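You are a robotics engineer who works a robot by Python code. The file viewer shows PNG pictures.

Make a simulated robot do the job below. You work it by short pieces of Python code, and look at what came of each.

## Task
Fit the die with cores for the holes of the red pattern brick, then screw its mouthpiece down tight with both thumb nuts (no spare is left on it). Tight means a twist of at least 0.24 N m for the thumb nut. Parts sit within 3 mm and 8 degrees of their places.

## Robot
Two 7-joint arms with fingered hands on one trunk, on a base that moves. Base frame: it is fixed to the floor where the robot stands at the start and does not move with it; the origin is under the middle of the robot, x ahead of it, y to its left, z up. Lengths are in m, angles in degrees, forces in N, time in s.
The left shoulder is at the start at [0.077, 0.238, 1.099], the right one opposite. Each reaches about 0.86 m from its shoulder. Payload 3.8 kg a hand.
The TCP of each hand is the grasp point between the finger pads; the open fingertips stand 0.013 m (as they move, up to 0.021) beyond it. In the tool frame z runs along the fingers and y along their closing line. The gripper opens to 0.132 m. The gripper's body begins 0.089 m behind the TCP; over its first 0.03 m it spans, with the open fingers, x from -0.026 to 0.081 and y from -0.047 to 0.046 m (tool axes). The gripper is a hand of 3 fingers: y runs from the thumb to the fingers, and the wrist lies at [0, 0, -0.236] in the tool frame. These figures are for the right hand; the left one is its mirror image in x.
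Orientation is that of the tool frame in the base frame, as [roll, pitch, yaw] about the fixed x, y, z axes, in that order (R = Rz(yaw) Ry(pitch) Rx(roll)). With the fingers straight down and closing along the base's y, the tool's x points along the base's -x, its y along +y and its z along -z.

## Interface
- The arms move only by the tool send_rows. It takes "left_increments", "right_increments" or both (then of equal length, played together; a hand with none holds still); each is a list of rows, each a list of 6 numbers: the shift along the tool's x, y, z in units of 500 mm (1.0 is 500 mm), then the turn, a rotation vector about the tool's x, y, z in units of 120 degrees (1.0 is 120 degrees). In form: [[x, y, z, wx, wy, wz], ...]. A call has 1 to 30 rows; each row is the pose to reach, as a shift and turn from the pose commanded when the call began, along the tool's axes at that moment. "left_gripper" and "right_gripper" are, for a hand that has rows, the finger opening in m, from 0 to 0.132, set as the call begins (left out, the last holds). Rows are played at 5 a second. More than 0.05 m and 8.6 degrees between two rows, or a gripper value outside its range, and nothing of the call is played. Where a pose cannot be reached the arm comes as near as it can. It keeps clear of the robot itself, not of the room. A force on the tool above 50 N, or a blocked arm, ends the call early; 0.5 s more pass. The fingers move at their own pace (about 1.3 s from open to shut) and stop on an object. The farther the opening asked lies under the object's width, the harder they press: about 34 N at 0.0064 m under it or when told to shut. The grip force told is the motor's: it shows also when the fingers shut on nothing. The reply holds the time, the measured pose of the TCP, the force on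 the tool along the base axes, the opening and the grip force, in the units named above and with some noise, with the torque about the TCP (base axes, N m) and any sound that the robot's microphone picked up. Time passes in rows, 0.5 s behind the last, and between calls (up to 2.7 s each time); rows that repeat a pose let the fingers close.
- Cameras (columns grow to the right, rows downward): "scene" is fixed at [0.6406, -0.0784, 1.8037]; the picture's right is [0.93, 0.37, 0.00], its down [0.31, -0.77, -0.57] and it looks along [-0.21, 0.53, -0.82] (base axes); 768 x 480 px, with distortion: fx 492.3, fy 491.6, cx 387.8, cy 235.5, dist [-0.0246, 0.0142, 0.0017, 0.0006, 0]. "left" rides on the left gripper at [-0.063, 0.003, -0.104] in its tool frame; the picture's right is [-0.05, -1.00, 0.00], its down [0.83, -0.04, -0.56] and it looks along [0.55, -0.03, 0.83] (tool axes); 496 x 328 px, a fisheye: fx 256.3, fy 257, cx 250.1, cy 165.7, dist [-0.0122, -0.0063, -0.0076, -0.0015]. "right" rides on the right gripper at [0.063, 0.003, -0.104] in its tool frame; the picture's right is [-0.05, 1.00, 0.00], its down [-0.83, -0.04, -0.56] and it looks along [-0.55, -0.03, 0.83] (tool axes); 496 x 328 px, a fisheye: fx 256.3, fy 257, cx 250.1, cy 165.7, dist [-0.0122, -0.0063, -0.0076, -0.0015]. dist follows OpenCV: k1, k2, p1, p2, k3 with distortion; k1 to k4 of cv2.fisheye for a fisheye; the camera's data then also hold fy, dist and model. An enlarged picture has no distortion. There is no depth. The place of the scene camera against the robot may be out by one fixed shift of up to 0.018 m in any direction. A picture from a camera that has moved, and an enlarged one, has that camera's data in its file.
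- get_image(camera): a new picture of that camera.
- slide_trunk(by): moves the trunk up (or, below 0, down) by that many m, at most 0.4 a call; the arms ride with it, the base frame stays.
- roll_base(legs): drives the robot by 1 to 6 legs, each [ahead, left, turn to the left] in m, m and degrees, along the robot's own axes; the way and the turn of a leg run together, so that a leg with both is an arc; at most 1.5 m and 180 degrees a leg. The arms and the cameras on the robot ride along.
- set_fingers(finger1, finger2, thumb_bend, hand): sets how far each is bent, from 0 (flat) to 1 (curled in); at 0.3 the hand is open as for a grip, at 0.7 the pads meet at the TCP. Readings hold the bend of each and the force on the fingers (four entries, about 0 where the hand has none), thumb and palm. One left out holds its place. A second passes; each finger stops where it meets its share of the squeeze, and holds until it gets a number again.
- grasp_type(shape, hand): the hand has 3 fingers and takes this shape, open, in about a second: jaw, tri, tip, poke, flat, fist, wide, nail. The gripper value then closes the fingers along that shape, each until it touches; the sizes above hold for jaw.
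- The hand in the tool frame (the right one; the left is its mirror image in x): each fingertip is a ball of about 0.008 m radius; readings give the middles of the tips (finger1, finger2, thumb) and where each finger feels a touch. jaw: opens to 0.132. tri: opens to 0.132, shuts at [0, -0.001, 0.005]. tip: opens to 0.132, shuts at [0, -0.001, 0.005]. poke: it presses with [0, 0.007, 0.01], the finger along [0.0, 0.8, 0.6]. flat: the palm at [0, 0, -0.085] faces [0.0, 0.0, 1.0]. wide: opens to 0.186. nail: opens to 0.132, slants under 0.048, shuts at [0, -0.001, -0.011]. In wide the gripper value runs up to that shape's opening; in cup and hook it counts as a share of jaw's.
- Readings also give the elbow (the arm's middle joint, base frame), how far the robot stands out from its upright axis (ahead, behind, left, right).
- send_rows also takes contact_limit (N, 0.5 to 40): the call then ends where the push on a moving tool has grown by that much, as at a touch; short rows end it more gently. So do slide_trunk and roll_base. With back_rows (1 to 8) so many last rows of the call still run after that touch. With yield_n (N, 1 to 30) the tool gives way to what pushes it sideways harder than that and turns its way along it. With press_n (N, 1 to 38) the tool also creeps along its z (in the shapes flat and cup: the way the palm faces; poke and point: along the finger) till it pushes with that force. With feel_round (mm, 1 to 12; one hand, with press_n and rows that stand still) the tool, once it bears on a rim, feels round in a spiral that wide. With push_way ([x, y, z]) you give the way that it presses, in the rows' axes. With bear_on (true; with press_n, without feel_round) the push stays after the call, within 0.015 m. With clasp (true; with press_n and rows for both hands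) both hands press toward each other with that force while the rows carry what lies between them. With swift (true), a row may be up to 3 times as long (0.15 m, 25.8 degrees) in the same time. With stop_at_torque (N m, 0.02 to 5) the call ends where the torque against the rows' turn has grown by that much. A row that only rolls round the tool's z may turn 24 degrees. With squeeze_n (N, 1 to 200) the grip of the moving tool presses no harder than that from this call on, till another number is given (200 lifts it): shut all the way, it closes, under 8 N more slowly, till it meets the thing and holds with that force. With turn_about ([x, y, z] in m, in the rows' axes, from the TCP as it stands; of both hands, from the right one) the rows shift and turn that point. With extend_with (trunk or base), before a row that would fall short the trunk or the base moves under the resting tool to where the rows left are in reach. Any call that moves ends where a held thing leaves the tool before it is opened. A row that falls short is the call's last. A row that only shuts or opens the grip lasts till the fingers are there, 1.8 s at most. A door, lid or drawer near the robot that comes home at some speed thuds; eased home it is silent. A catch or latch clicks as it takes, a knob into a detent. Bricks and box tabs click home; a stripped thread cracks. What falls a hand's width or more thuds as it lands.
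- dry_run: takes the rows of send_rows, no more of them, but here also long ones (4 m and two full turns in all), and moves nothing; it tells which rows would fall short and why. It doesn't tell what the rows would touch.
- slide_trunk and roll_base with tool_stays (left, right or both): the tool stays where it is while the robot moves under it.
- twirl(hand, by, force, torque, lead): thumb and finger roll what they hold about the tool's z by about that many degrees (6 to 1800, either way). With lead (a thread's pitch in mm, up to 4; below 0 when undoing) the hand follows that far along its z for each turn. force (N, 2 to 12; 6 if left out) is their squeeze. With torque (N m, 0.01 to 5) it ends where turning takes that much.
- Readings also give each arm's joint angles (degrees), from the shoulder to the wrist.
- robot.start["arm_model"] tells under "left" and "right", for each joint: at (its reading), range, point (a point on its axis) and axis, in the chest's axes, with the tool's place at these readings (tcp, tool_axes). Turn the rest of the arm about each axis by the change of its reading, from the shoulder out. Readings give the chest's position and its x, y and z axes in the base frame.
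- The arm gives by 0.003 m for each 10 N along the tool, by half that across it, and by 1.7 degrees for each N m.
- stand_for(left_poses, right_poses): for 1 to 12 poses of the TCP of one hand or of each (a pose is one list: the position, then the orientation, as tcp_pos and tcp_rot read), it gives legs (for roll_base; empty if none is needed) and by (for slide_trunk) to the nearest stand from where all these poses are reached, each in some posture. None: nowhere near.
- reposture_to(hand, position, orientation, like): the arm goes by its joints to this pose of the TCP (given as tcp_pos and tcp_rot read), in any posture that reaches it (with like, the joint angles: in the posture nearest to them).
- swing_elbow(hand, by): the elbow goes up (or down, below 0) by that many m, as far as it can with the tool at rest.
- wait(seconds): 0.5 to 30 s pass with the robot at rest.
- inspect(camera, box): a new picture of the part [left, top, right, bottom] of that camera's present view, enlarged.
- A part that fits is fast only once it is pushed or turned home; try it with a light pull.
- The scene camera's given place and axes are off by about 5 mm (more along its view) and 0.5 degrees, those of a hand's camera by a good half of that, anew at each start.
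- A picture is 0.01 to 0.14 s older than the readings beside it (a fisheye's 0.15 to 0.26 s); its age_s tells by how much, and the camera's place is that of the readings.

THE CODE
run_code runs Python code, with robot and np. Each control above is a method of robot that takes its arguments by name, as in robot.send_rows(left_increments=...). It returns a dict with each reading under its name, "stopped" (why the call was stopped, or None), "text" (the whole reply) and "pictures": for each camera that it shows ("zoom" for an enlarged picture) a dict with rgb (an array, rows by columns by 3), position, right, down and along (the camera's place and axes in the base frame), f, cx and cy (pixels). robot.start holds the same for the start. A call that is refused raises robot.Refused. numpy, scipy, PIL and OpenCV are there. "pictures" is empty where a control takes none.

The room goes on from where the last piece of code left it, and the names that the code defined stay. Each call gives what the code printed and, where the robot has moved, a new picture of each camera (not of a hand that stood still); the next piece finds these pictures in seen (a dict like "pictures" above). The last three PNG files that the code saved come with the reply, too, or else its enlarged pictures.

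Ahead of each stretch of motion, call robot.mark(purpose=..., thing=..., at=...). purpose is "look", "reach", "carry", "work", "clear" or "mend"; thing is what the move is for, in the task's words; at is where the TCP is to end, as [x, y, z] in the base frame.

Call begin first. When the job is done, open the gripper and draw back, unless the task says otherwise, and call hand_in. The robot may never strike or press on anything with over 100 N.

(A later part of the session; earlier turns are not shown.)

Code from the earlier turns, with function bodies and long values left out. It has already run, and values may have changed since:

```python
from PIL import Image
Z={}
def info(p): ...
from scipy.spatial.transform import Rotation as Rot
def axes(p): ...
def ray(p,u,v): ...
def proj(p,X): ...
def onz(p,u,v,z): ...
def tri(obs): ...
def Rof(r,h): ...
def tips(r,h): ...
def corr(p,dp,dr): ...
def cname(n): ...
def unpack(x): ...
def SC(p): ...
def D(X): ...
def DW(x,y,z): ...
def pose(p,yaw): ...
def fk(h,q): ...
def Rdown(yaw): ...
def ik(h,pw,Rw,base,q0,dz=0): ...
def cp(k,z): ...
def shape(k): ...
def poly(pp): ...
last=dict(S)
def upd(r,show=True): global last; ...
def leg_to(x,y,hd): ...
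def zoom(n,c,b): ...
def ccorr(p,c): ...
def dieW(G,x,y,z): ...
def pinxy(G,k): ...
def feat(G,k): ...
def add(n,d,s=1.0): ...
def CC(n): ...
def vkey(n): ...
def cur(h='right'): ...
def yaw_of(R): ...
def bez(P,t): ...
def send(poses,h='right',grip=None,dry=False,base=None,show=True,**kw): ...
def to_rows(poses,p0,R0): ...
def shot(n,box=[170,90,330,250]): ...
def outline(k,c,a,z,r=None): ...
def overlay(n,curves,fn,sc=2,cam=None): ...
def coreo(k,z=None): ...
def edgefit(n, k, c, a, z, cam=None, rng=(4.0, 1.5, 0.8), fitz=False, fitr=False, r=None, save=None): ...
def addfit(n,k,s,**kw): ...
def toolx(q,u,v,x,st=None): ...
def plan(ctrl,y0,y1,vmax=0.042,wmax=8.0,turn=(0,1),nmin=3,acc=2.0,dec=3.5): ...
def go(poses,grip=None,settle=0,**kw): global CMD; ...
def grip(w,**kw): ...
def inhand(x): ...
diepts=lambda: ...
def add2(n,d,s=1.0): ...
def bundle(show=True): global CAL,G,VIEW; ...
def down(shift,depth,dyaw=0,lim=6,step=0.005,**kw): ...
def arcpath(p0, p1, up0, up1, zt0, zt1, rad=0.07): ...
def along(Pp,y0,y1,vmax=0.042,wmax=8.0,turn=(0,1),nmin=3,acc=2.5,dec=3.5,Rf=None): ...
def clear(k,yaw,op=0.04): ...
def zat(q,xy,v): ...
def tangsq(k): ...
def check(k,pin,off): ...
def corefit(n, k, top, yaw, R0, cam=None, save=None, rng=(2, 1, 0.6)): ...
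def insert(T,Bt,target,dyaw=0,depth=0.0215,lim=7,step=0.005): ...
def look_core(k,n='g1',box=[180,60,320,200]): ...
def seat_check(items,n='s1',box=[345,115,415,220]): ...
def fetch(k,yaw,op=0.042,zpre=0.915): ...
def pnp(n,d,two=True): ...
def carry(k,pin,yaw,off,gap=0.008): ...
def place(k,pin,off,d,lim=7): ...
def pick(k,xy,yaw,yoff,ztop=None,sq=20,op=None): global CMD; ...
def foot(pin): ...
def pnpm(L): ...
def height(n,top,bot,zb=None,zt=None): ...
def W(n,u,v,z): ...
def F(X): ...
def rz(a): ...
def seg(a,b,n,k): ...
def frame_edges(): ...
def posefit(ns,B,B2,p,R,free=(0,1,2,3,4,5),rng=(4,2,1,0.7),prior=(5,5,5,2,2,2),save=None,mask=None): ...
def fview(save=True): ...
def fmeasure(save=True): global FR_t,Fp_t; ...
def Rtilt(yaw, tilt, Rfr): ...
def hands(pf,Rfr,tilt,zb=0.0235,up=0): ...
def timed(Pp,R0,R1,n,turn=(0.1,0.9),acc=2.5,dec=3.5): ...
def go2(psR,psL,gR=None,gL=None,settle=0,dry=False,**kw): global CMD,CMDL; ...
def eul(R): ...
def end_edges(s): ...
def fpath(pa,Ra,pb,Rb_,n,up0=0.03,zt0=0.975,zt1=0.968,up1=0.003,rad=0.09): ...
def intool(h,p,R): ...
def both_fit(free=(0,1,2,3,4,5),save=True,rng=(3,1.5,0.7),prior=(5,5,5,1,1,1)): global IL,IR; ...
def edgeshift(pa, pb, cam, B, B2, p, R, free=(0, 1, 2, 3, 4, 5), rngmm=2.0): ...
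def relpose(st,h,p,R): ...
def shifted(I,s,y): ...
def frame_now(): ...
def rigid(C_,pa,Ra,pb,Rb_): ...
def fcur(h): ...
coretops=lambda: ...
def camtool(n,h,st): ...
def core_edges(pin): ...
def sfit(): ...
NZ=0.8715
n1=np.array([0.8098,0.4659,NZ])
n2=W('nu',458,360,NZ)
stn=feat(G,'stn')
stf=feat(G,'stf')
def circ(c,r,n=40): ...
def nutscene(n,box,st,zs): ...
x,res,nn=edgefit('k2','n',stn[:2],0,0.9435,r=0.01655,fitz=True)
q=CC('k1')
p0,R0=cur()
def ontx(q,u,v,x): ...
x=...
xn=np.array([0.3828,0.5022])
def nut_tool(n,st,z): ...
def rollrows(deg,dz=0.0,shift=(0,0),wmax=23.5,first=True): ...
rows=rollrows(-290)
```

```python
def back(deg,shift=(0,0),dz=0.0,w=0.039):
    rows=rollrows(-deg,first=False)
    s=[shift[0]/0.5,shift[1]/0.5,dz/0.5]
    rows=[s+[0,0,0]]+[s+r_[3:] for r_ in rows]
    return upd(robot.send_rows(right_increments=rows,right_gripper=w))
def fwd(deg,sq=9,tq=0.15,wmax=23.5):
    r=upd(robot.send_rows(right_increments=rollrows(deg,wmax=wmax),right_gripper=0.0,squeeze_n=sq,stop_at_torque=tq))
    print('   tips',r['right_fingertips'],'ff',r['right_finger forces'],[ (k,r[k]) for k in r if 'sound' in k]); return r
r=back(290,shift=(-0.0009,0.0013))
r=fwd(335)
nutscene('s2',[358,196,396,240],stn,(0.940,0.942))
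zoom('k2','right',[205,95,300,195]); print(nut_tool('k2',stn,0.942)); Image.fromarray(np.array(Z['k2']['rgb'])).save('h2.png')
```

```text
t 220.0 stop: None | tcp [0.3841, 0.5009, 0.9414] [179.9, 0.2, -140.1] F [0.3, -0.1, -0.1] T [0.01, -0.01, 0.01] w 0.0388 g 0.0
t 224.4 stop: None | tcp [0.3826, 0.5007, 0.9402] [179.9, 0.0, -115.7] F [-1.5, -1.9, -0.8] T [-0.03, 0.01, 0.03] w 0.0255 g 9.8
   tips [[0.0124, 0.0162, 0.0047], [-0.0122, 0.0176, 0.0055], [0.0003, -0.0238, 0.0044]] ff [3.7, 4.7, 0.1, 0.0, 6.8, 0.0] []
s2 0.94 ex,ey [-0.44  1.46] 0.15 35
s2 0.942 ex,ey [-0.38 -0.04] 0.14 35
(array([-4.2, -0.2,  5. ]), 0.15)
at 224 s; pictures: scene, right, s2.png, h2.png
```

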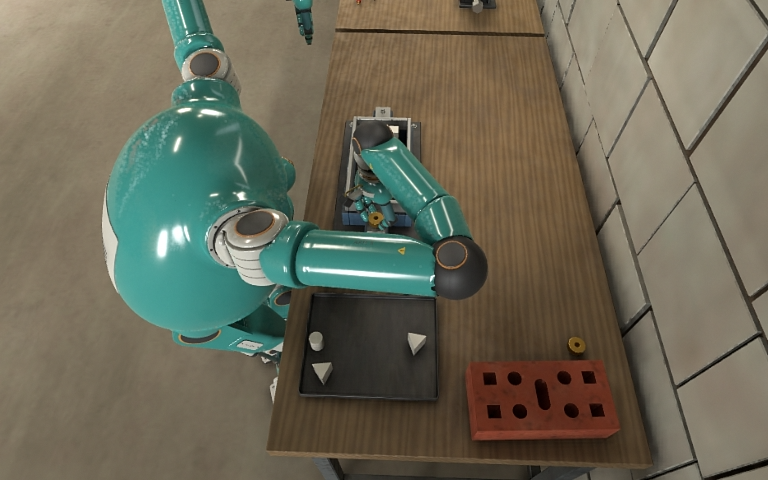

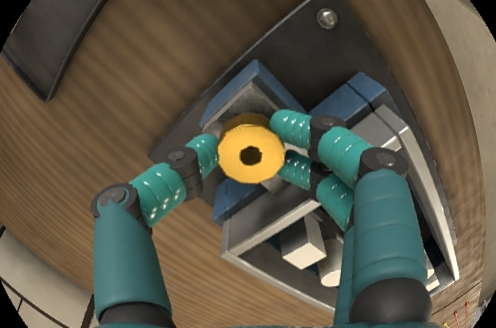

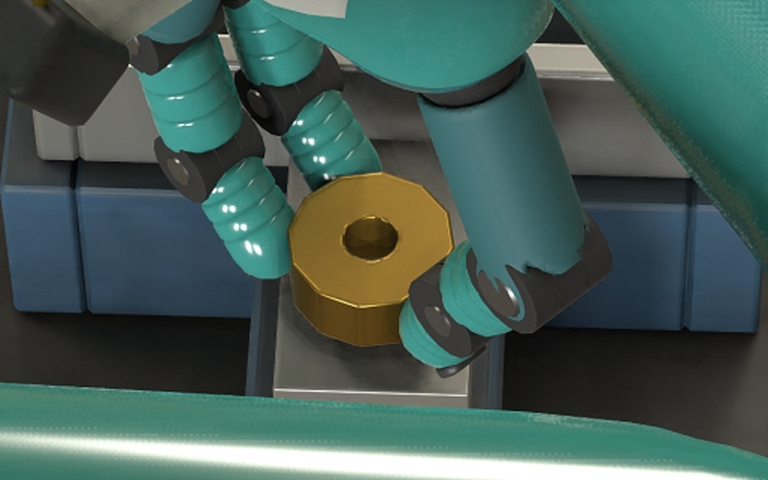

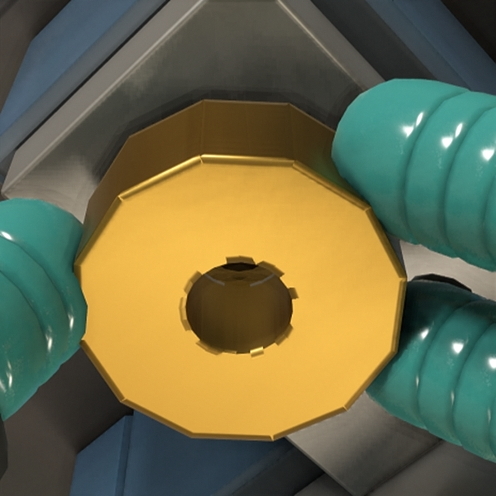

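```python
for dz in(0.0006,0.0014):
    r=back(335,dz=dz)
    if r['stopped']: break
    r=fwd(335)
    if r['stopped']: break
nutscene('s2',[358,196,396,240],stn,(0.938,0.940))
zoom('k2','right',[205,95,300,195]); print(nut_tool('k2',stn,0.94)); Image.fromarray(np.array(Z['k2']['rgb'])).save('h2.png')
```

```text
t 229.0 stop: None | tcp [0.3841, 0.5018, 0.9417] [179.7, 0.0, -140.2] F [-0.5, -0.7, -0.4] T [-0.01, 0.0, -0.04] w 0.0394 g 0.1
t 233.8 stop: None | tcp [0.3829, 0.5023, 0.9413] [-180.0, 0.0, -115.5] F [0.3, 0.1, 1.1] T [-0.01, 0.03, 0.01] w 0.0265 g 6.3
   tips [[0.0125, 0.0189, 0.0049], [-0.0123, 0.0173, 0.0047], [0.0005, -0.0237, 0.0037]] ff [3.4, 2.4, 0.0, 0.1, 4.6, 0.0] []
t 238.3 stop: None | tcp [0.3843, 0.5004, 0.9404] [179.9, 0.0, -140.4] F [-0.4, -0.5, -0.5] T [0.0, 0.03, -0.01] w 0.039 g 0.1
t 242.6 stop: None | tcp [0.3832, 0.5007, 0.939] [-179.8, 0.4, -115.7] F [2.7, -1.1, 0.5] T [0.02, -0.03, 0.03] w 0.0238 g 9.3
   tips [[0.012, 0.0192, 0.0046], [-0.0122, 0.0191, 0.0056], [-0.0001, -0.022, 0.0049]] ff [4.9, 3.9, 0.1, 0.0, 9.9, 0.0] []
s2 0.938 ex,ey [-0.39  0.85] 0.17 36
s2 0.94 ex,ey [-0.33 -0.61] 0.16 36
(array([-2.7,  0.8,  5.3]), 0.17)
at 243 s; pictures: scene, s2.png, h2.png
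```

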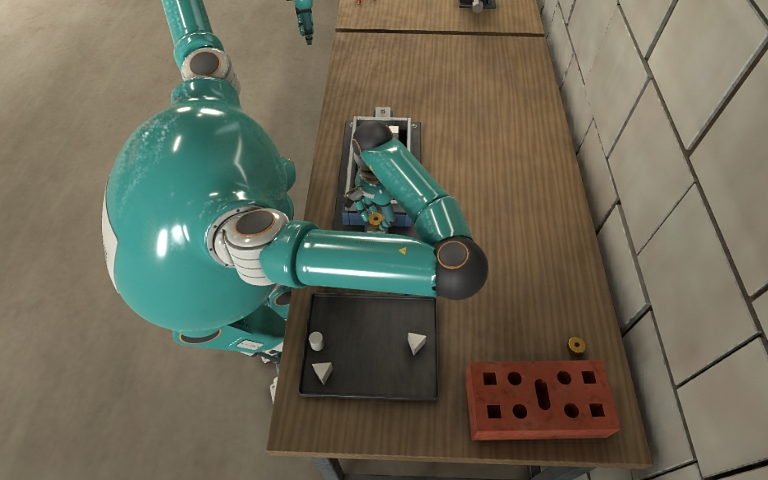

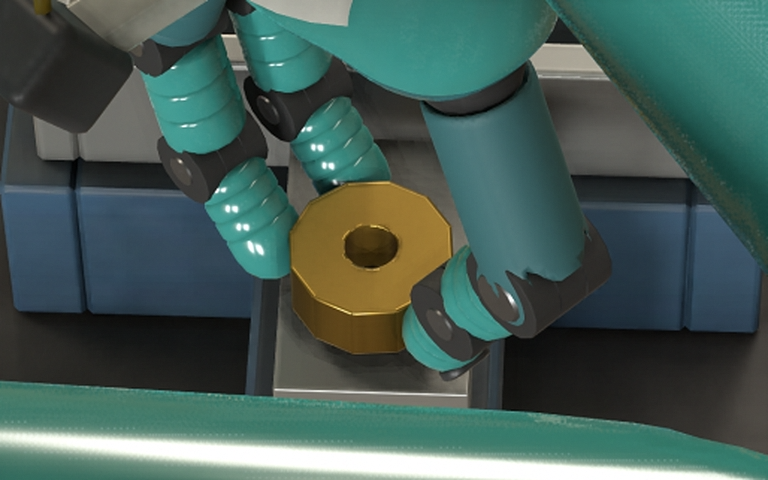

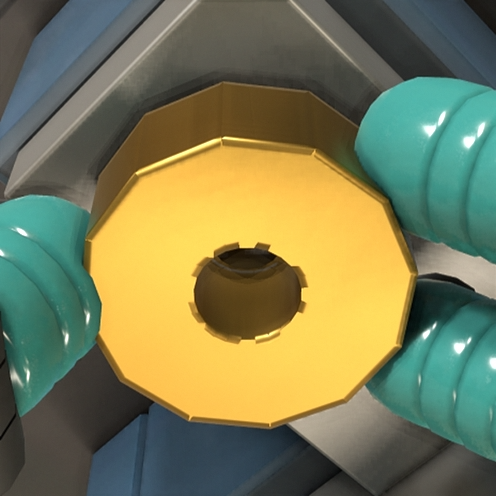

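```python
for dz in(0.0014,0.0012):
    r=back(280,dz=dz)
    if r['stopped']: break
    r=fwd(280)
    if r['stopped']: break
nutscene('s2',[358,196,396,240],stn,(0.936,0.938))
zoom('k2','right',[205,95,300,195]); print(nut_tool('k2',stn,0.937)); Image.fromarray(np.array(Z['k2']['rgb'])).save('h2.png')
```

```text
t 246.0 stop: None | tcp [0.3841, 0.5018, 0.9395] [179.9, 0.1, 164.7] F [-0.4, 0.1, -0.8] T [-0.03, -0.04, -0.01] w 0.0397 g 0.0
t 249.8 stop: None | tcp [0.3831, 0.5, 0.9385] [-179.9, -0.2, -115.3] F [-0.7, -2.9, -0.5] T [0.0, -0.03, 0.03] w 0.0244 g 9.0
   tips [[0.0126, 0.0153, 0.0042], [-0.0117, 0.0197, 0.0062], [-0.0005, -0.0234, 0.004]] ff [4.8, 4.6, 0.0, 0.0, 8.6, 0.0] []
t 253.1 stop: None | tcp [0.3842, 0.5014, 0.9391] [179.7, -0.1, 164.8] F [-0.4, -0.6, 1.1] T [0.0, 0.02, -0.01] w 0.0386 g 0.0
t 257.1 stop: stopped in row 15 (right hand): the torque grew by the amount asked; the commanded pose is now the measured one | tcp [0.3834, 0.4988, 0.9361] [-179.8, 0.1, -104.1] F [-0.7, -0.7, -0.6] T [0.0, 0.01, -0.12] w 0.0235 g 8.6
   tips [[0.0114, 0.0159, 0.0049], [-0.0115, 0.0184, 0.0063], [-0.0003, -0.0235, 0.0037]] ff [4.4, 8.8, 0.0, 0.0, 7.8, 0.0] []
s2 0.936 ex,ey [-0.46  0.87] 0.16 44
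s2 0.938 ex,ey [-0.38 -0.62] 0.15 44
(array([-5.5, -0.6,  6.2]), 0.13)
at 257 s; pictures: scene, right, s2.png, h2.png
```

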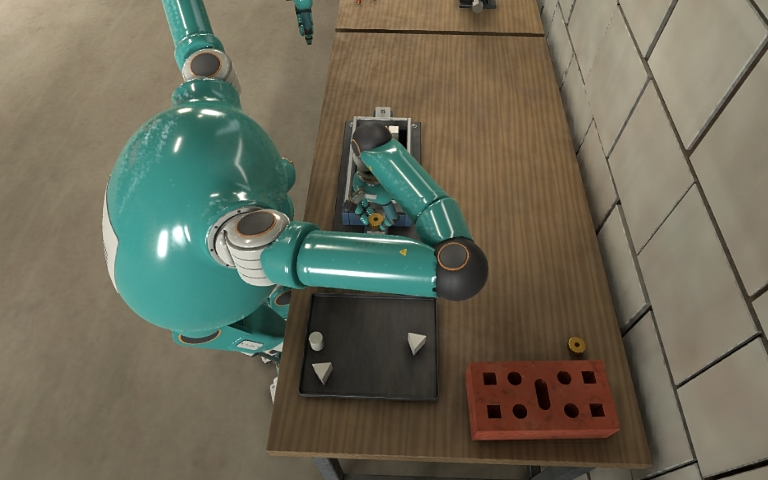

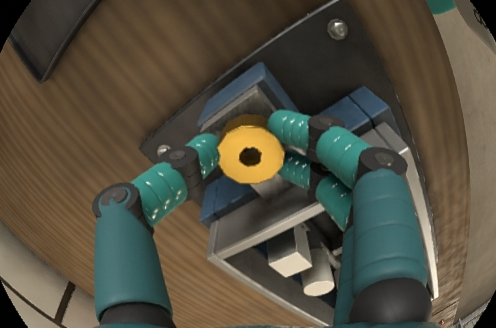

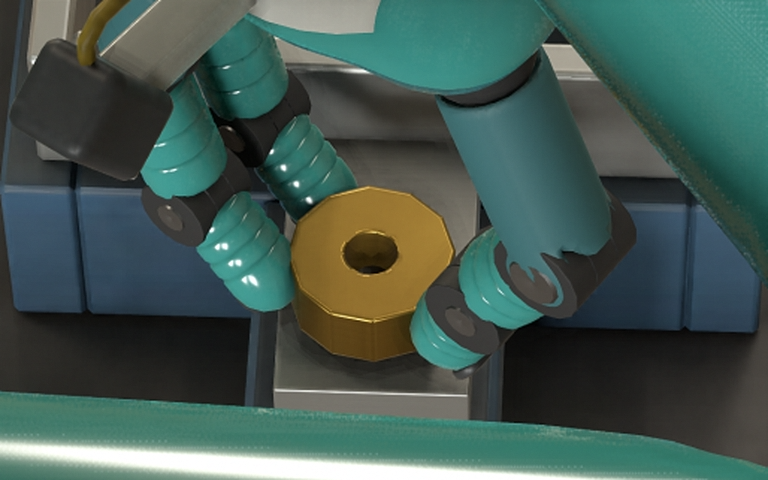

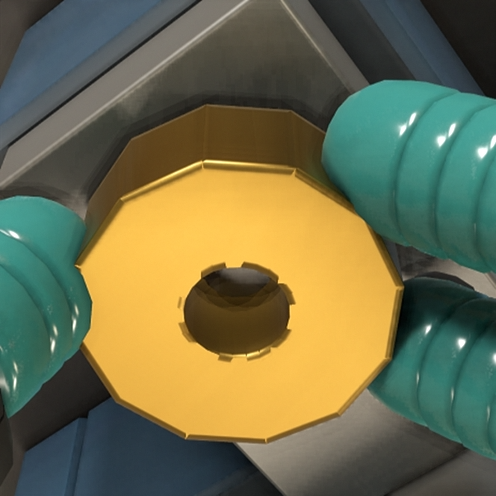

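```python
def tipcentre(r=None):
    T=np.array((r or last)['right_fingertips'])[:,:2]
    A=2*(T[1:]-T[0]); b=(T[1:]**2).sum(1)-(T[0]**2).sum(); c=np.linalg.solve(A,b); return c,np.linalg.norm(T[0]-c)
c,rr=tipcentre(); print(c,rr)
r=back(115,shift=(c[0],c[1]*0.8),dz=-0.0003)
r=grip(0.0,squeeze_n=25)
print(tipcentre())
zoom('k3','right',[205,95,300,195]); Image.fromarray(np.array(Z['k3']['rgb'])).save('h2.png')
```

```text
[-0.0021 -0.0015] 0.022041329795142457
t 259.0 stop: None | tcp [0.3843, 0.5012, 0.937] [-180.0, -0.1, 11.1] F [0.8, -0.4, 0.0] T [0.0, -0.02, -0.02] w 0.0389 g 0.0
t 260.1 stop: None | tcp [0.3832, 0.5024, 0.9368] [-180.0, -0.1, 11.3] F [-0.8, 1.8, 0.5] T [-0.05, 0.02, 0.04] w 0.0247 g 24.9
  tips [[0.012, 0.02, 0.0055], [-0.012, 0.0189, 0.0061], [-0.0001, -0.0222, 0.004]] ff [8.0, 7.3, 0.1, 0.1, 17.0, 0.1] [('right_touch', [[0.0101, 0.0148, 0.0051], [-0.0093, 0.0142, 0.0052], [0.001, -0.0168, 0.0042]])]
(array([0.0009, 0.0004]), np.float64(0.022576173055813817))
at 260 s; pictures: scene, right, h2.png
```

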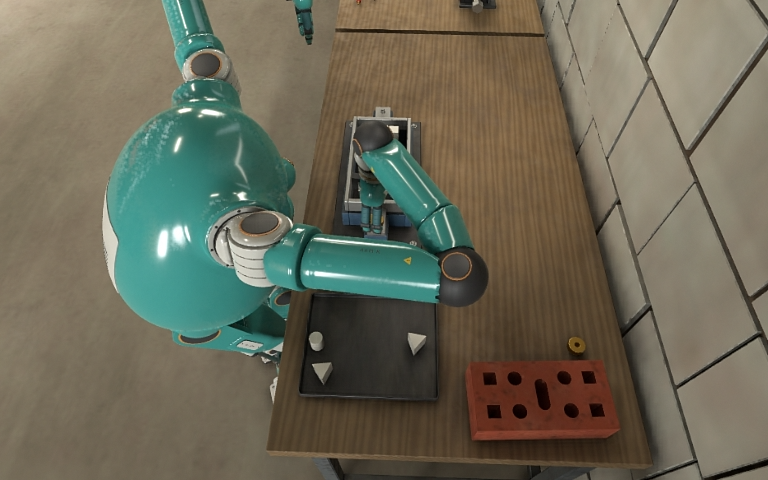

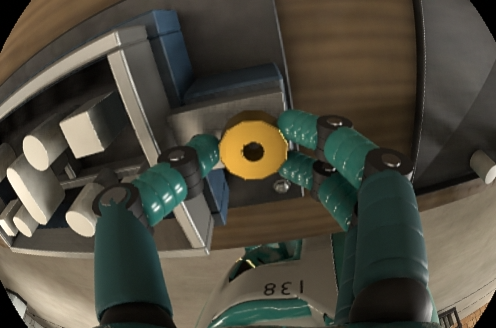

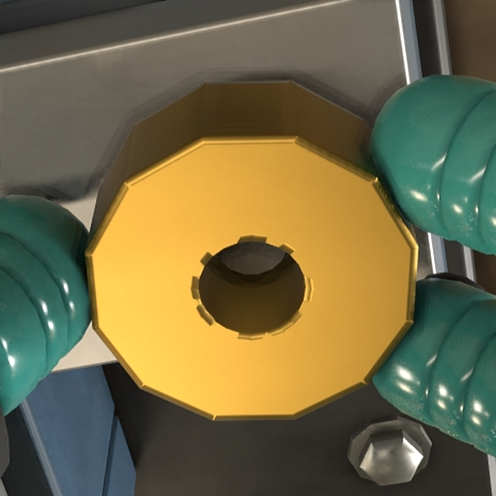

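```python
rows=[[0,0,0,0,0,2.5*(i+1)/120] for i in range(30)]
r=upd(robot.send_rows(right_increments=rows,stop_at_torque=0.30))
print(r['right_fingertips'],r['right_finger forces'],[ (k,r[k]) for k in r if 'sound' in k])
print([l for l in r['text'].split('\n') if not l.startswith(('left_','right_'))])
zoom('k4','right',[205,95,300,195]); Image.fromarray(np.array(Z['k4']['rgb'])).save('h2.png')
```

```text
t 265.3 stop: stopped in row 13 (right hand): the torque grew by the amount asked; the commanded pose is now the measured one | tcp [0.387, 0.4996, 0.9367] [-179.8, -0.2, -18.1] F [3.0, -0.2, 0.2] T [0.01, 0.03, 0.19] w 0.0241 g 25.1
[[0.012, 0.0168, 0.0055], [-0.0122, 0.0204, 0.0049], [0.0, -0.0212, 0.0046]] [10.5, 13.1, 0.1, 0.0, 22.9, 0.0] []
['clock: 265.3', "right joints allow a turn about the tool's z of: [100.0, -240.0]", 'trunk travel left (down, up): [-0.407, 0.075]', 'robot x, y, heading: [0.0667, 0.3718, 43.9]', 'stands out: [0.436, 0.28, 0.617, 0.489]', 'chest position: [0.0911, 0.3946, 1.1089]', 'chest axes: [[0.6656, 0.637, -0.3889], [-0.6914, 0.7225, 0.0002], [0.2811, 0.2687, 0.9213]]', 'stopped in row 13 (right hand): the torque grew by the amount asked; the commanded pose is now the measured one']
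at 265 s; pictures: scene, right, h2.png
```

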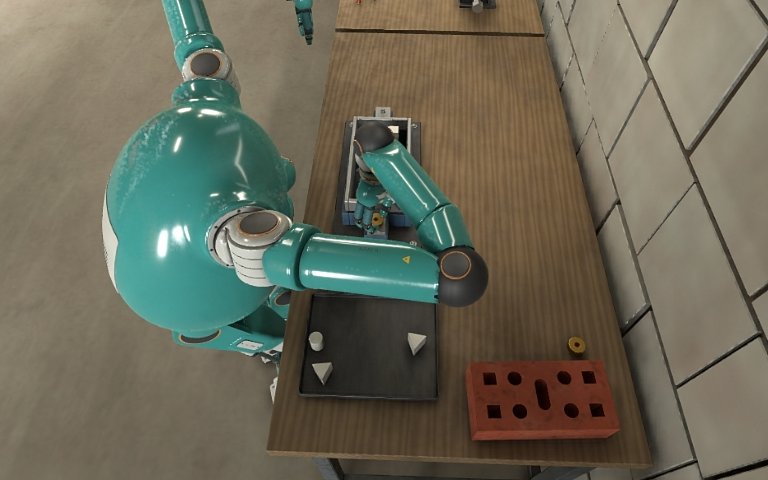

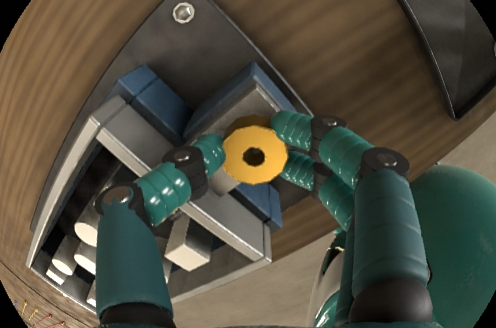

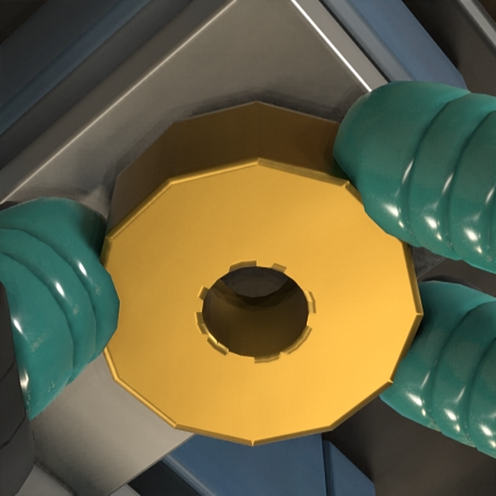

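```python
rows=[[0,0,0,0,0,a/120] for a in(1.5,3,4.5,6,7,7)]
r=upd(robot.send_rows(right_increments=rows,stop_at_torque=0.19))
print(r['right_fingertips'],r['right_finger forces'],[ (k,r[k]) for k in r if 'sound' in k])
print([l for l in r['text'].split('\n') if not l.startswith(('left_','right_'))][7:])
zoom('k5','right',[205,95,300,195]); Image.fromarray(np.array(Z['k5']['rgb'])).save('h2.png')
```

```text
t 267.3 stop: None | tcp [0.3871, 0.4992, 0.9366] [-179.8, -0.5, -25.1] F [3.0, -0.4, -0.5] T [-0.01, 0.02, 0.26] w 0.024 g 25.1
[[0.0123, 0.016, 0.0053], [-0.0122, 0.0204, 0.0049], [0.0, -0.0212, 0.0046]] [10.9, 13.6, 0.0, 0.0, 22.7, 0.1] []
[]
at 267 s; pictures: scene, right, h2.png
```

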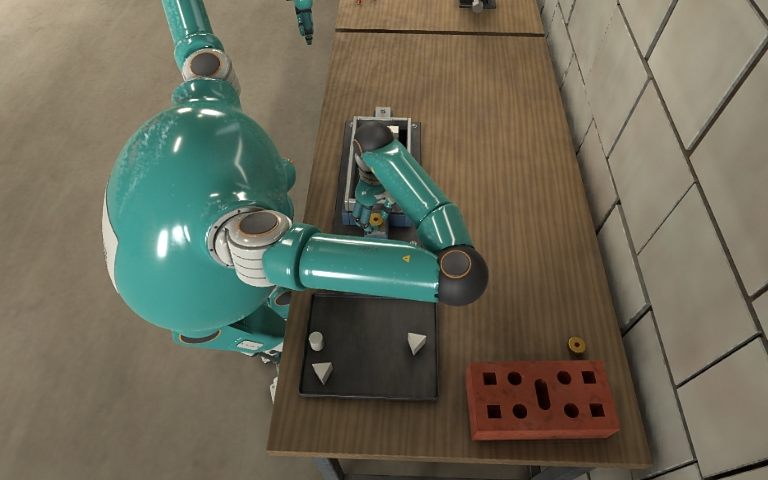

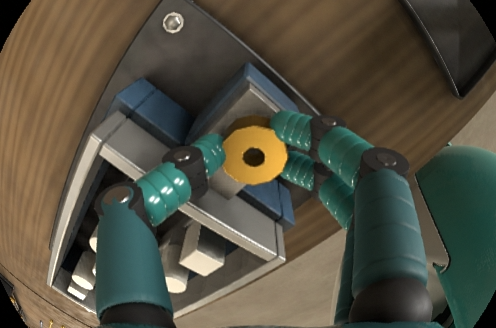

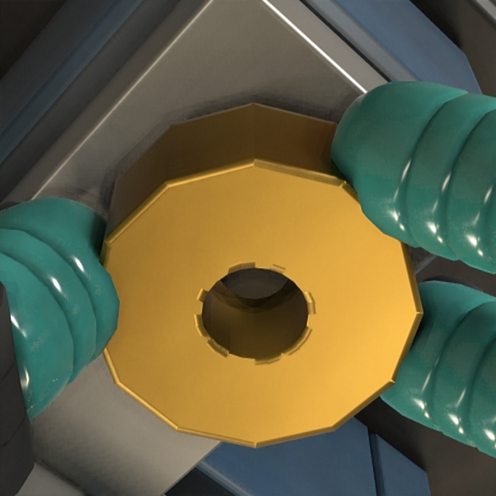

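```python
rows=[[0,0,0,0,0,a/120] for a in(2,4,6,8,10,12,12)]
r=upd(robot.send_rows(right_increments=rows,stop_at_torque=0.19))
print(r['right_fingertips'],r['right_finger forces'],[ (k,r[k]) for k in r if 'sound' in k])
print([l for l in r['text'].split('\n') if not l.startswith(('left_','right_'))][7:])
zoom('k6','right',[205,95,300,195]); Image.fromarray(np.array(Z['k6']['rgb'])).save('h2.png')
```

```text
t 269.7 stop: None | tcp [0.3873, 0.4993, 0.9366] [-179.7, -0.3, -36.5] F [2.9, -0.7, 0.6] T [0.01, 0.03, 0.39] w 0.0244 g 24.7
[[0.0125, 0.0157, 0.0038], [-0.0122, 0.0204, 0.0049], [0.0, -0.0212, 0.0046]] [11.4, 14.3, 0.0, 0.1, 23.0, 0.0] []
[]
at 270 s; pictures: scene, right, h2.png
```

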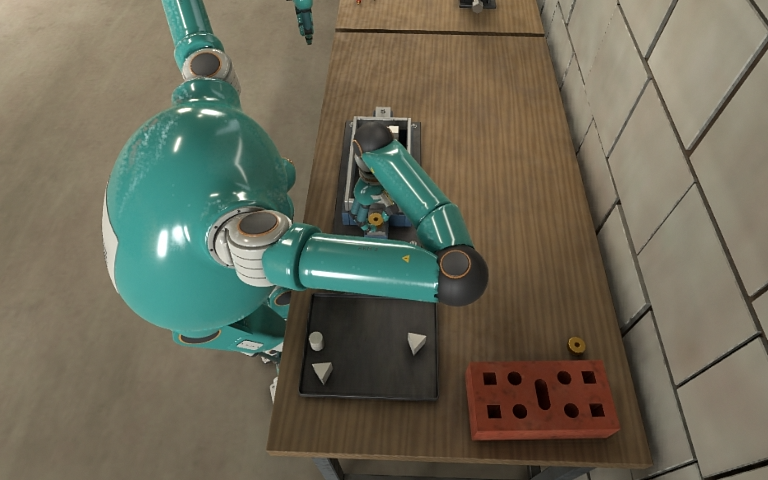

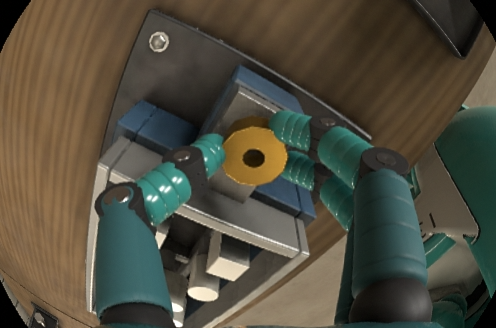

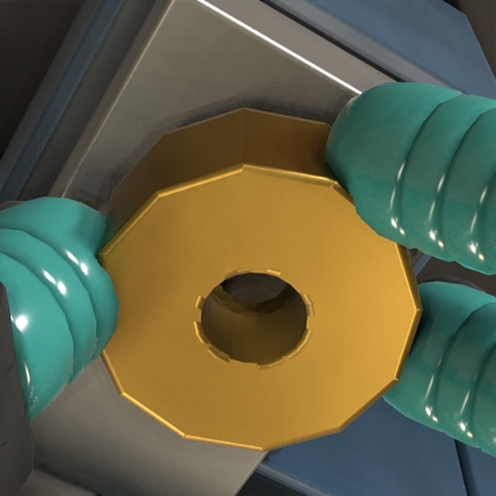

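```python
import re,ast
def drytips(rows):
    t=robot.dry_run(right_increments=rows)['text']; m=re.search(r'\(base frame\): (\[\[.*\]\])',t); return np.array(ast.literal_eval(m.group(1))),t.split('\n')[0]
def truebase(p,R):
    # refine the commanded pose from dry runs of long shifts (nothing moves)
    Tt=np.array(last['right_fingertips']); A=[];B=[]
    for s in([0,0,0],[0.2,0,-0.05],[-0.2,0,-0.05],[0,0.2,-0.05],[0,-0.2,-0.05],[0.15,0.15,-0.15],[-0.15,-0.15,-0.15],[0.15,-0.15,-0.1],[-0.15,0.15,-0.1]):
        try: X,t=drytips([[s[0]/0.5,s[1]/0.5,s[2]/0.5,0,0,0]])
        except Exception as e: continue
        if 'every row' not in t: continue
        A+=list(Tt+s);B+=list(X)
    A=np.array(A);B=np.array(B); U,_,V=np.linalg.svd((B-B.mean(0)).T@(A-A.mean(0))); Rn=U@np.diag([1,1,np.linalg.det(U@V)])@V; pn=B.mean(0)-Rn@A.mean(0)
    print('base from',len(A)//3,'dry runs; res',np.round(np.abs(A@Rn.T+pn-B).max()*1000,1),pn,Rot.from_matrix(Rn).as_euler('xyz',degrees=True))
    return pn,Rn
CMD=truebase(*cur())
zoom('n2','scene',[556,326,596,364]); x,res,nn=edgefit('n2','n',n2[:2],0,NZ,r=0.01655); print(x,res,n2)
p,R=CMD; y0=yaw_of(R); print(y0)
tg=np.array([n2[0],n2[1],0.8698])
P=arcpath(p,tg,0.025,0.035,0.995,0.975)
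ps=along(P,y0,105,turn=(0.04,0.8),wmax=8.3)
print(len(ps))
send([(p,R)]+ps,dry=True,base=CMD)
```

```text
base from 6 dry runs; res 0.9 [0.3857 0.501  0.9369] [-179.6559   -0.1061  -37.4164]
[0.8582 0.408  0.     0.8715 0.0165] 0.15 [0.8582 0.4081 0.8715]
-37.41638001439442
24
25 every row is in reach
right fingertips at the last pose, as now bent (base frame): [[0.871, 0.424, 0.865], [0.881, 0.402, 0.864], [0.838, 0.402, 0.866]]
at 270 s; pictures: scene, 383_zoom.png
```

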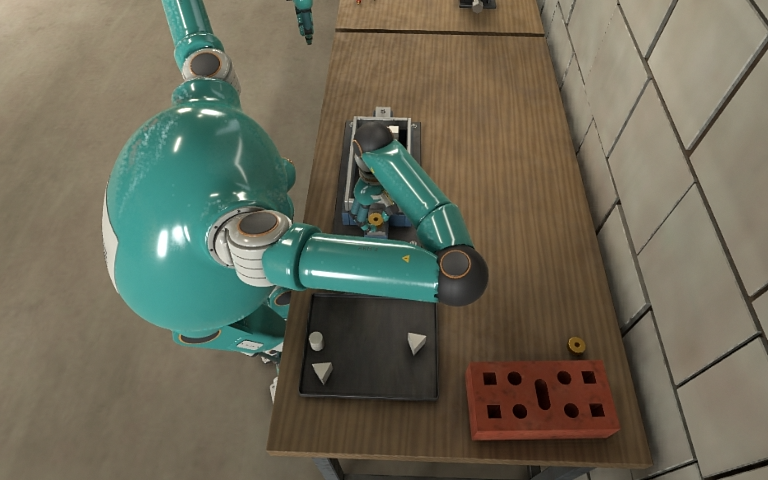

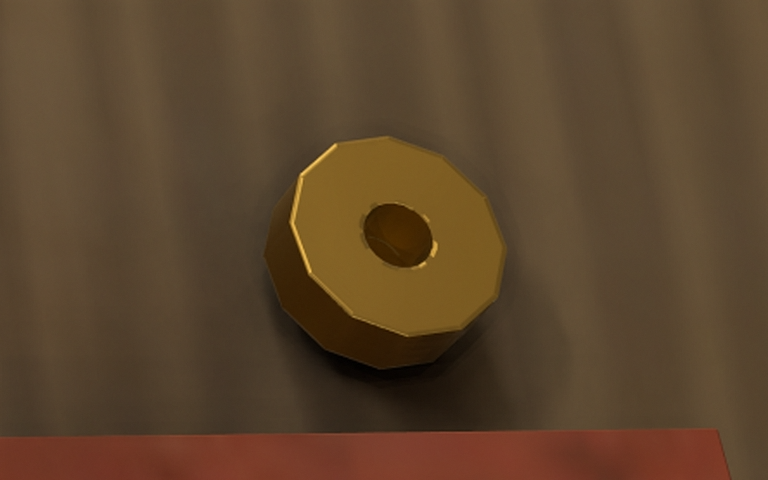

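```python
robot.mark(purpose='reach',thing='second thumb nut',at=[round(v,4) for v in tg])
r=go([(p,R)]+ps,grip=0.049,settle=1)
print(r['right_fingertips'],r['right_finger forces'],r['right_joint angles'])
zoom('g2','right',[190,85,320,205]); print(nut_tool('g2',n2,NZ)); Image.fromarray(np.array(Z['g2']['rgb'])).save('h2.png')
nutscene('s2',[358,196,396,240],stn,(0.936,0.937))
```

```text
t 276.1 stop: None | tcp [0.8579, 0.4076, 0.8679] [179.8, 0.1, 105.2] F [-0.5, 0.0, 0.1] T [-0.01, -0.02, 0.02] w 0.0487 g 0.0
[[0.0122, 0.0332, 0.005], [-0.0114, 0.032, 0.005], [-0.0003, -0.0336, 0.0049]] [0.1, 0.0, 0.0, 0.0, 0.1, 0.1] [87.3, 71.2, -56.3, 47.8, -93.7, 91.1, -155.2]
(array([0.2, 1.9, 2.1]), 0.14)
s2 0.936 ex,ey [-0.54  0.96] 0.19 64
s2 0.937 ex,ey [-0.5   0.22] 0.19 64
at 276 s; pictures: scene, right, h2.png, s2.png
```

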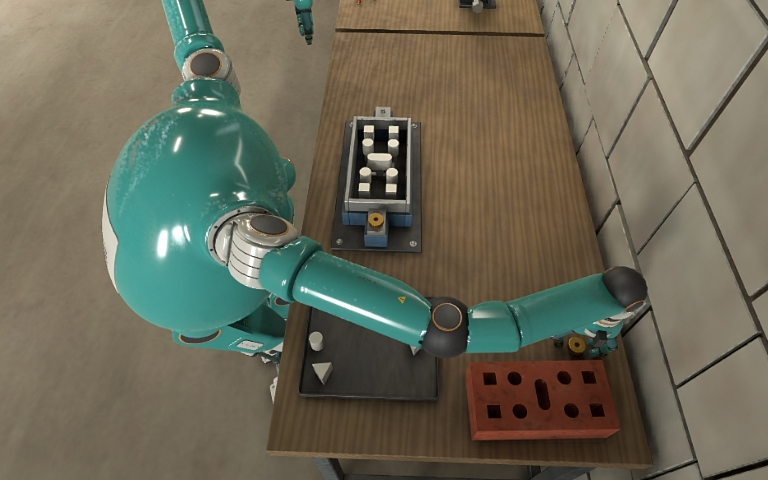

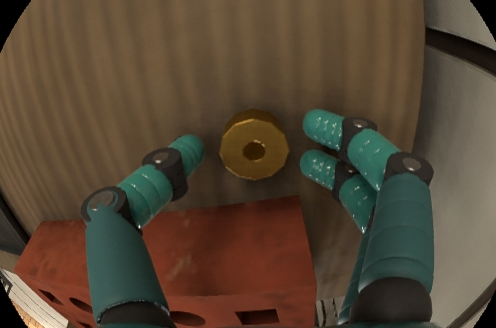

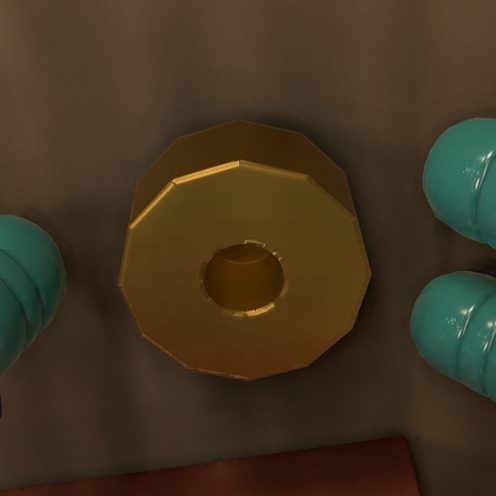

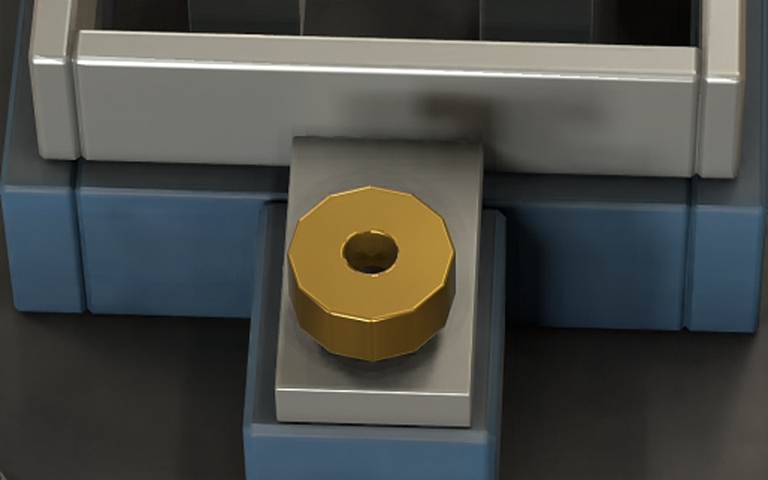

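```python
r=grip(0.0,squeeze_n=12); print(tipcentre())
zoom('g2','right',[190,85,320,205]); print(nut_tool('g2',n2,NZ)); Image.fromarray(np.array(Z['g2']['rgb'])).save('h2.png')
tg=np.array([stf[0],stf[1],0.986])
P=arcpath(CMD[0],tg,0.03,0.002,0.985,1.0)
ps=along(P,105,110,turn=(0.0,0.2))
send(ps,dry=True,base=CMD)
p,R=ps[-1]
send(ps+[(p-[0,0,0.025],R),(p-[0,0,0.05],R)],dry=True,base=CMD)
```

```text
t 277.9 stop: None | tcp [0.8579, 0.4074, 0.8682] [179.8, 0.1, 105.2] F [0.1, -0.1, -0.6] T [-0.02, 0.01, 0.01] w 0.0264 g 8.6
  tips [[0.012, 0.0226, 0.0045], [-0.0114, 0.0206, 0.0049], [0.0001, -0.0193, 0.0042]] ff [3.6, 3.7, 0.0, 0.1, 7.3, 0.0] [('right_touch', [[0.009, 0.0171, 0.0054], [-0.008, 0.0162, 0.0052], [0.0005, -0.0139, 0.0036]])]
(array([0.0019, 0.0028]), np.float64(0.0222008188951086))
(array([0.3, 3.9, 0.1]), 0.11)
23 every row is in reach
right fingertips at the last pose, as now bent (base frame): [[0.276, 0.868, 0.981], [0.283, 0.845, 0.981], [0.24, 0.842, 0.982]]
25 every row is in reach
right fingertips at the last pose, as now bent (base frame): [[0.276, 0.868, 0.931], [0.283, 0.844, 0.931], [0.24, 0.842, 0.932]]
at 278 s; pictures: scene, right, h2.png
```

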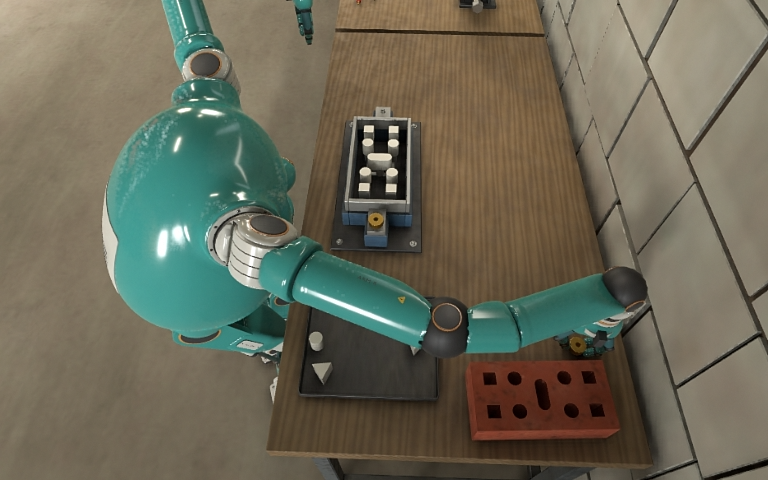

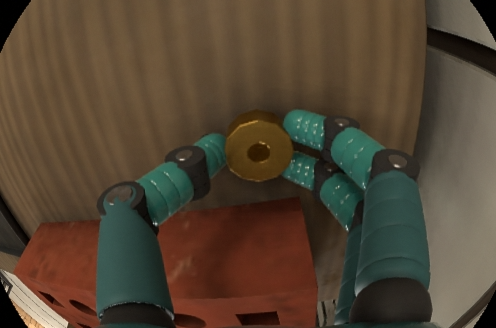

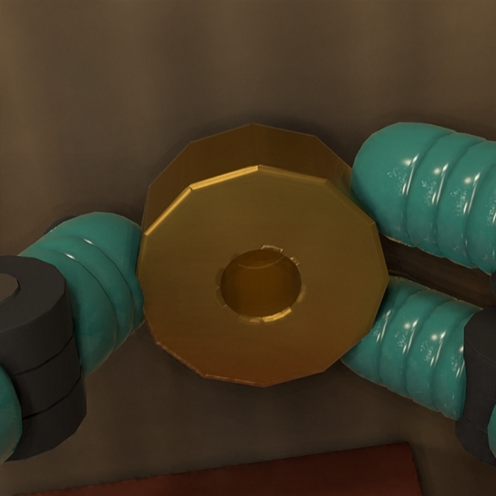

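```python
tg=np.array([stf[0],stf[1],0.988])-Rdown(110)@np.array([0.0010,0.003,0])
robot.mark(purpose='carry',thing='second thumb nut',at=[round(tg[0],4),round(tg[1],4),0.944])
P=arcpath(CMD[0],tg,0.03,0.002,0.985,1.002)
ps=along(P,105,110,turn=(0.0,0.2))
r=go(ps,settle=2)
print(r['right_fingertips'],r['right_finger forces'],r['right_joint angles'],tipcentre())
print([l for l in r['text'].split('\n') if 'allow' in l])
zoom('h1b','right',[215,80,300,185]); zoom('s1b','scene',[362,78,404,122])
print(nut_tool('h1b',stf,0.99))
for n in('h1b','s1b'):
    Image.fromarray(np.array(Z[n]['rgb'])).save(n+'.png')
```

```text
t 283.0 stop: None | tcp [0.2576, 0.8473, 0.9875] [-179.9, -0.1, 110.0] F [0.4, 0.3, -0.2] T [0.03, -0.01, 0.0] w 0.0245 g 12.1
[[0.0118, 0.0223, 0.0048], [-0.012, 0.0197, 0.0048], [0.0001, -0.0193, 0.0042]] [5.7, 4.9, 0.0, 0.1, 10.0, 0.0] [129.3, -0.4, -68.6, 42.4, -84.4, 97.8, -85.1] (array([0.0019, 0.0026]), np.float64(0.022011588957460308))
["right joints allow a turn about the tool's z of: [260.0, -80.0]"]
(array([0.2, 3.3, 1.3]), 0.2)
at 283 s; pictures: scene, right, h1b.png, s1b.png
```

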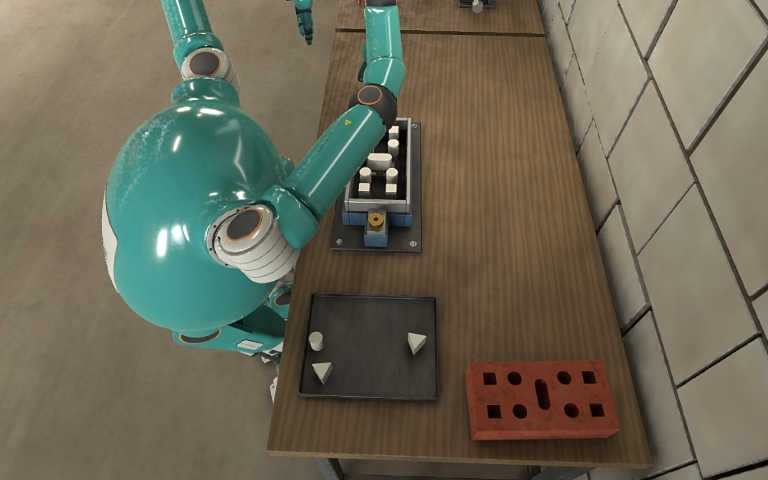

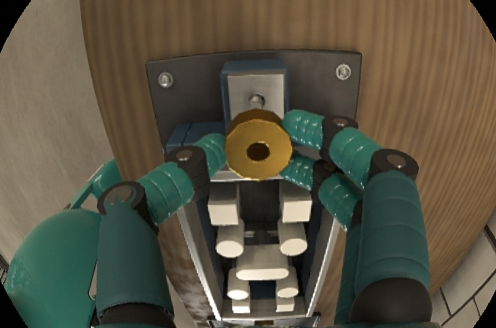

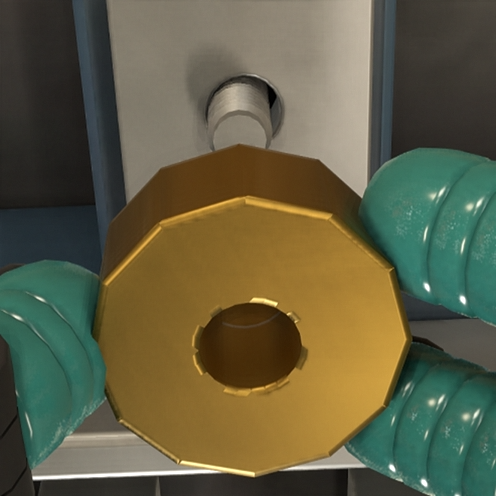

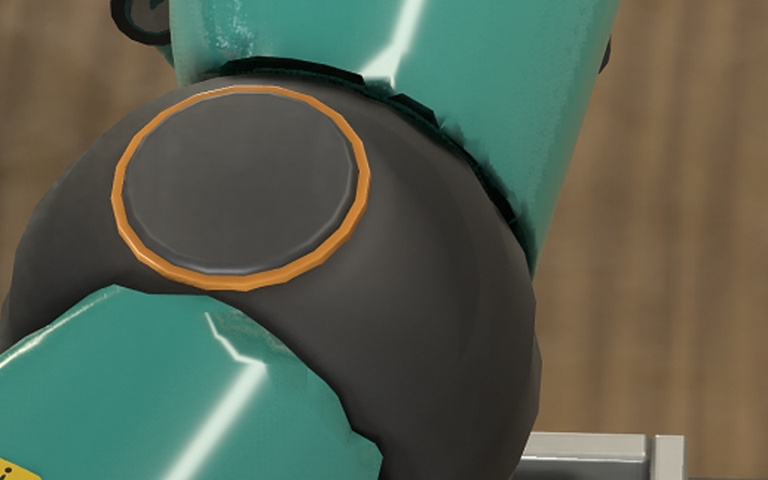

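```python
q=CC('h1b')
S=onz(q,240.5,137.5,0.9285); print('stud in pic',np.round((S-stf)*1000,1))
for z in(0.988,0.989,0.990,0.991):
    x,res,nn=edgefit('h1b','n',stf[:2],0,z,r=0.01655); d=(x[:2]-S[:2])*1000; print(z,np.round([d@[0.94,0.341],d@[-0.341,0.94]],2),res)
x,res,nn=edgefit('h1b','n',stf[:2],0,0.99,r=0.01655,fitz=True); print(x)
overlay('h1b',[outline('n',x[:2],0,x[3],0.01655),circ(S,0.0040),circ(S-[0,0,0.001],0.005),circ([S[0],S[1],0.9165],0.005),circ([x[0],x[1],x[3]-0.014],0.0168)],'o1.png',sc=2)
print(q['position'],cur()[0]+cur()[1]@[0.063,0.003,-0.104])
```

```text
stud in pic [0.4 1.4 0. ]
0.988 [-0.11 -1.25] 0.31
0.989 [-0.31 -0.69] 0.25
0.99 [-0.4  -0.19] 0.19
0.991 [-0.43  0.26] 0.24
[0.2586 0.8504 0.     0.9911 0.0165]
[0.2374 0.909  1.0967] [0.2391 0.9074 1.0916]
at 283 s; pictures: o1.png
```

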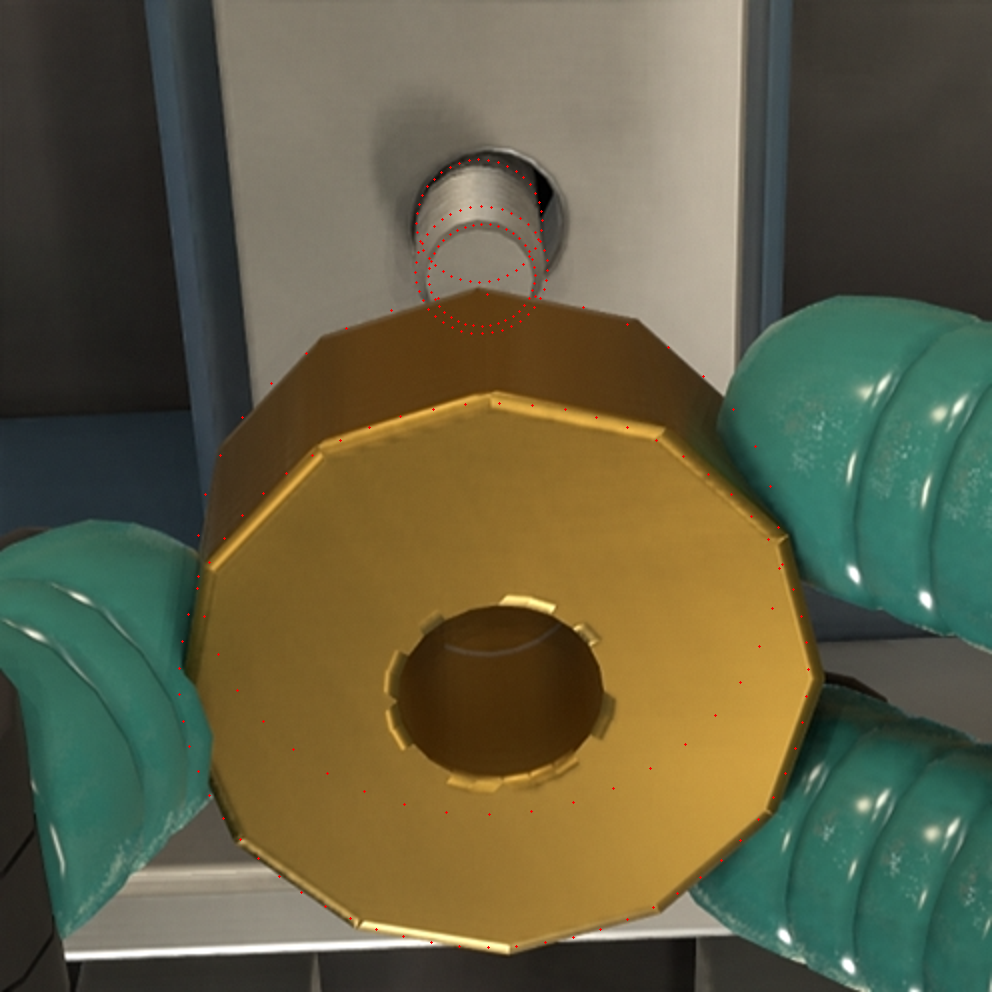

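```python
p,R=CMD; z0=last['right_tcp_pos'][2]
d=0.0003*np.array([0.94,0.341,0])+0.0003*np.array([-0.341,0.94,0])
zs=[0.005,0.011,0.017,0.023,0.029,0.034,0.038,0.040,0.042,0.044,0.046,0.048,0.050]
ps=[(p+d*min(1,(i+1)/3)-[0,0,z],R) for i,z in enumerate(zs)]
r=go(ps,contact_limit=3)
print(r['right_fingertips'],r['right_finger forces'],'went',z0-r['right_tcp_pos'][2])
zoom('h2','right',[205,65,310,195]); print(nut_tool('h2',stf,0.946)); Image.fromarray(np.array(Z['h2']['rgb'])).resize((992,992),Image.BICUBIC).save('h2.png')
```

```text
t 286.2 stop: stopped in row 13 (right hand): the force on the tool changed by as much as was asked; the commanded pose now lies on the row's line, as far along as the tool got | tcp [0.256, 0.8452, 0.9439] [180.0, -0.2, 110.0] F [0.7, -0.6, 0.4] T [0.01, -0.05, -0.02] w 0.0252 g 12.0
[[0.0118, 0.0223, 0.0048], [-0.0112, 0.019, 0.005], [0.0001, -0.0193, 0.0042]] [6.2, 5.4, 0.0, 0.1, 10.4, 0.0] went 0.04360000000000008
(array([0.2, 3. , 1.2]), 0.19)
at 286 s; pictures: scene, right, h2.png
```

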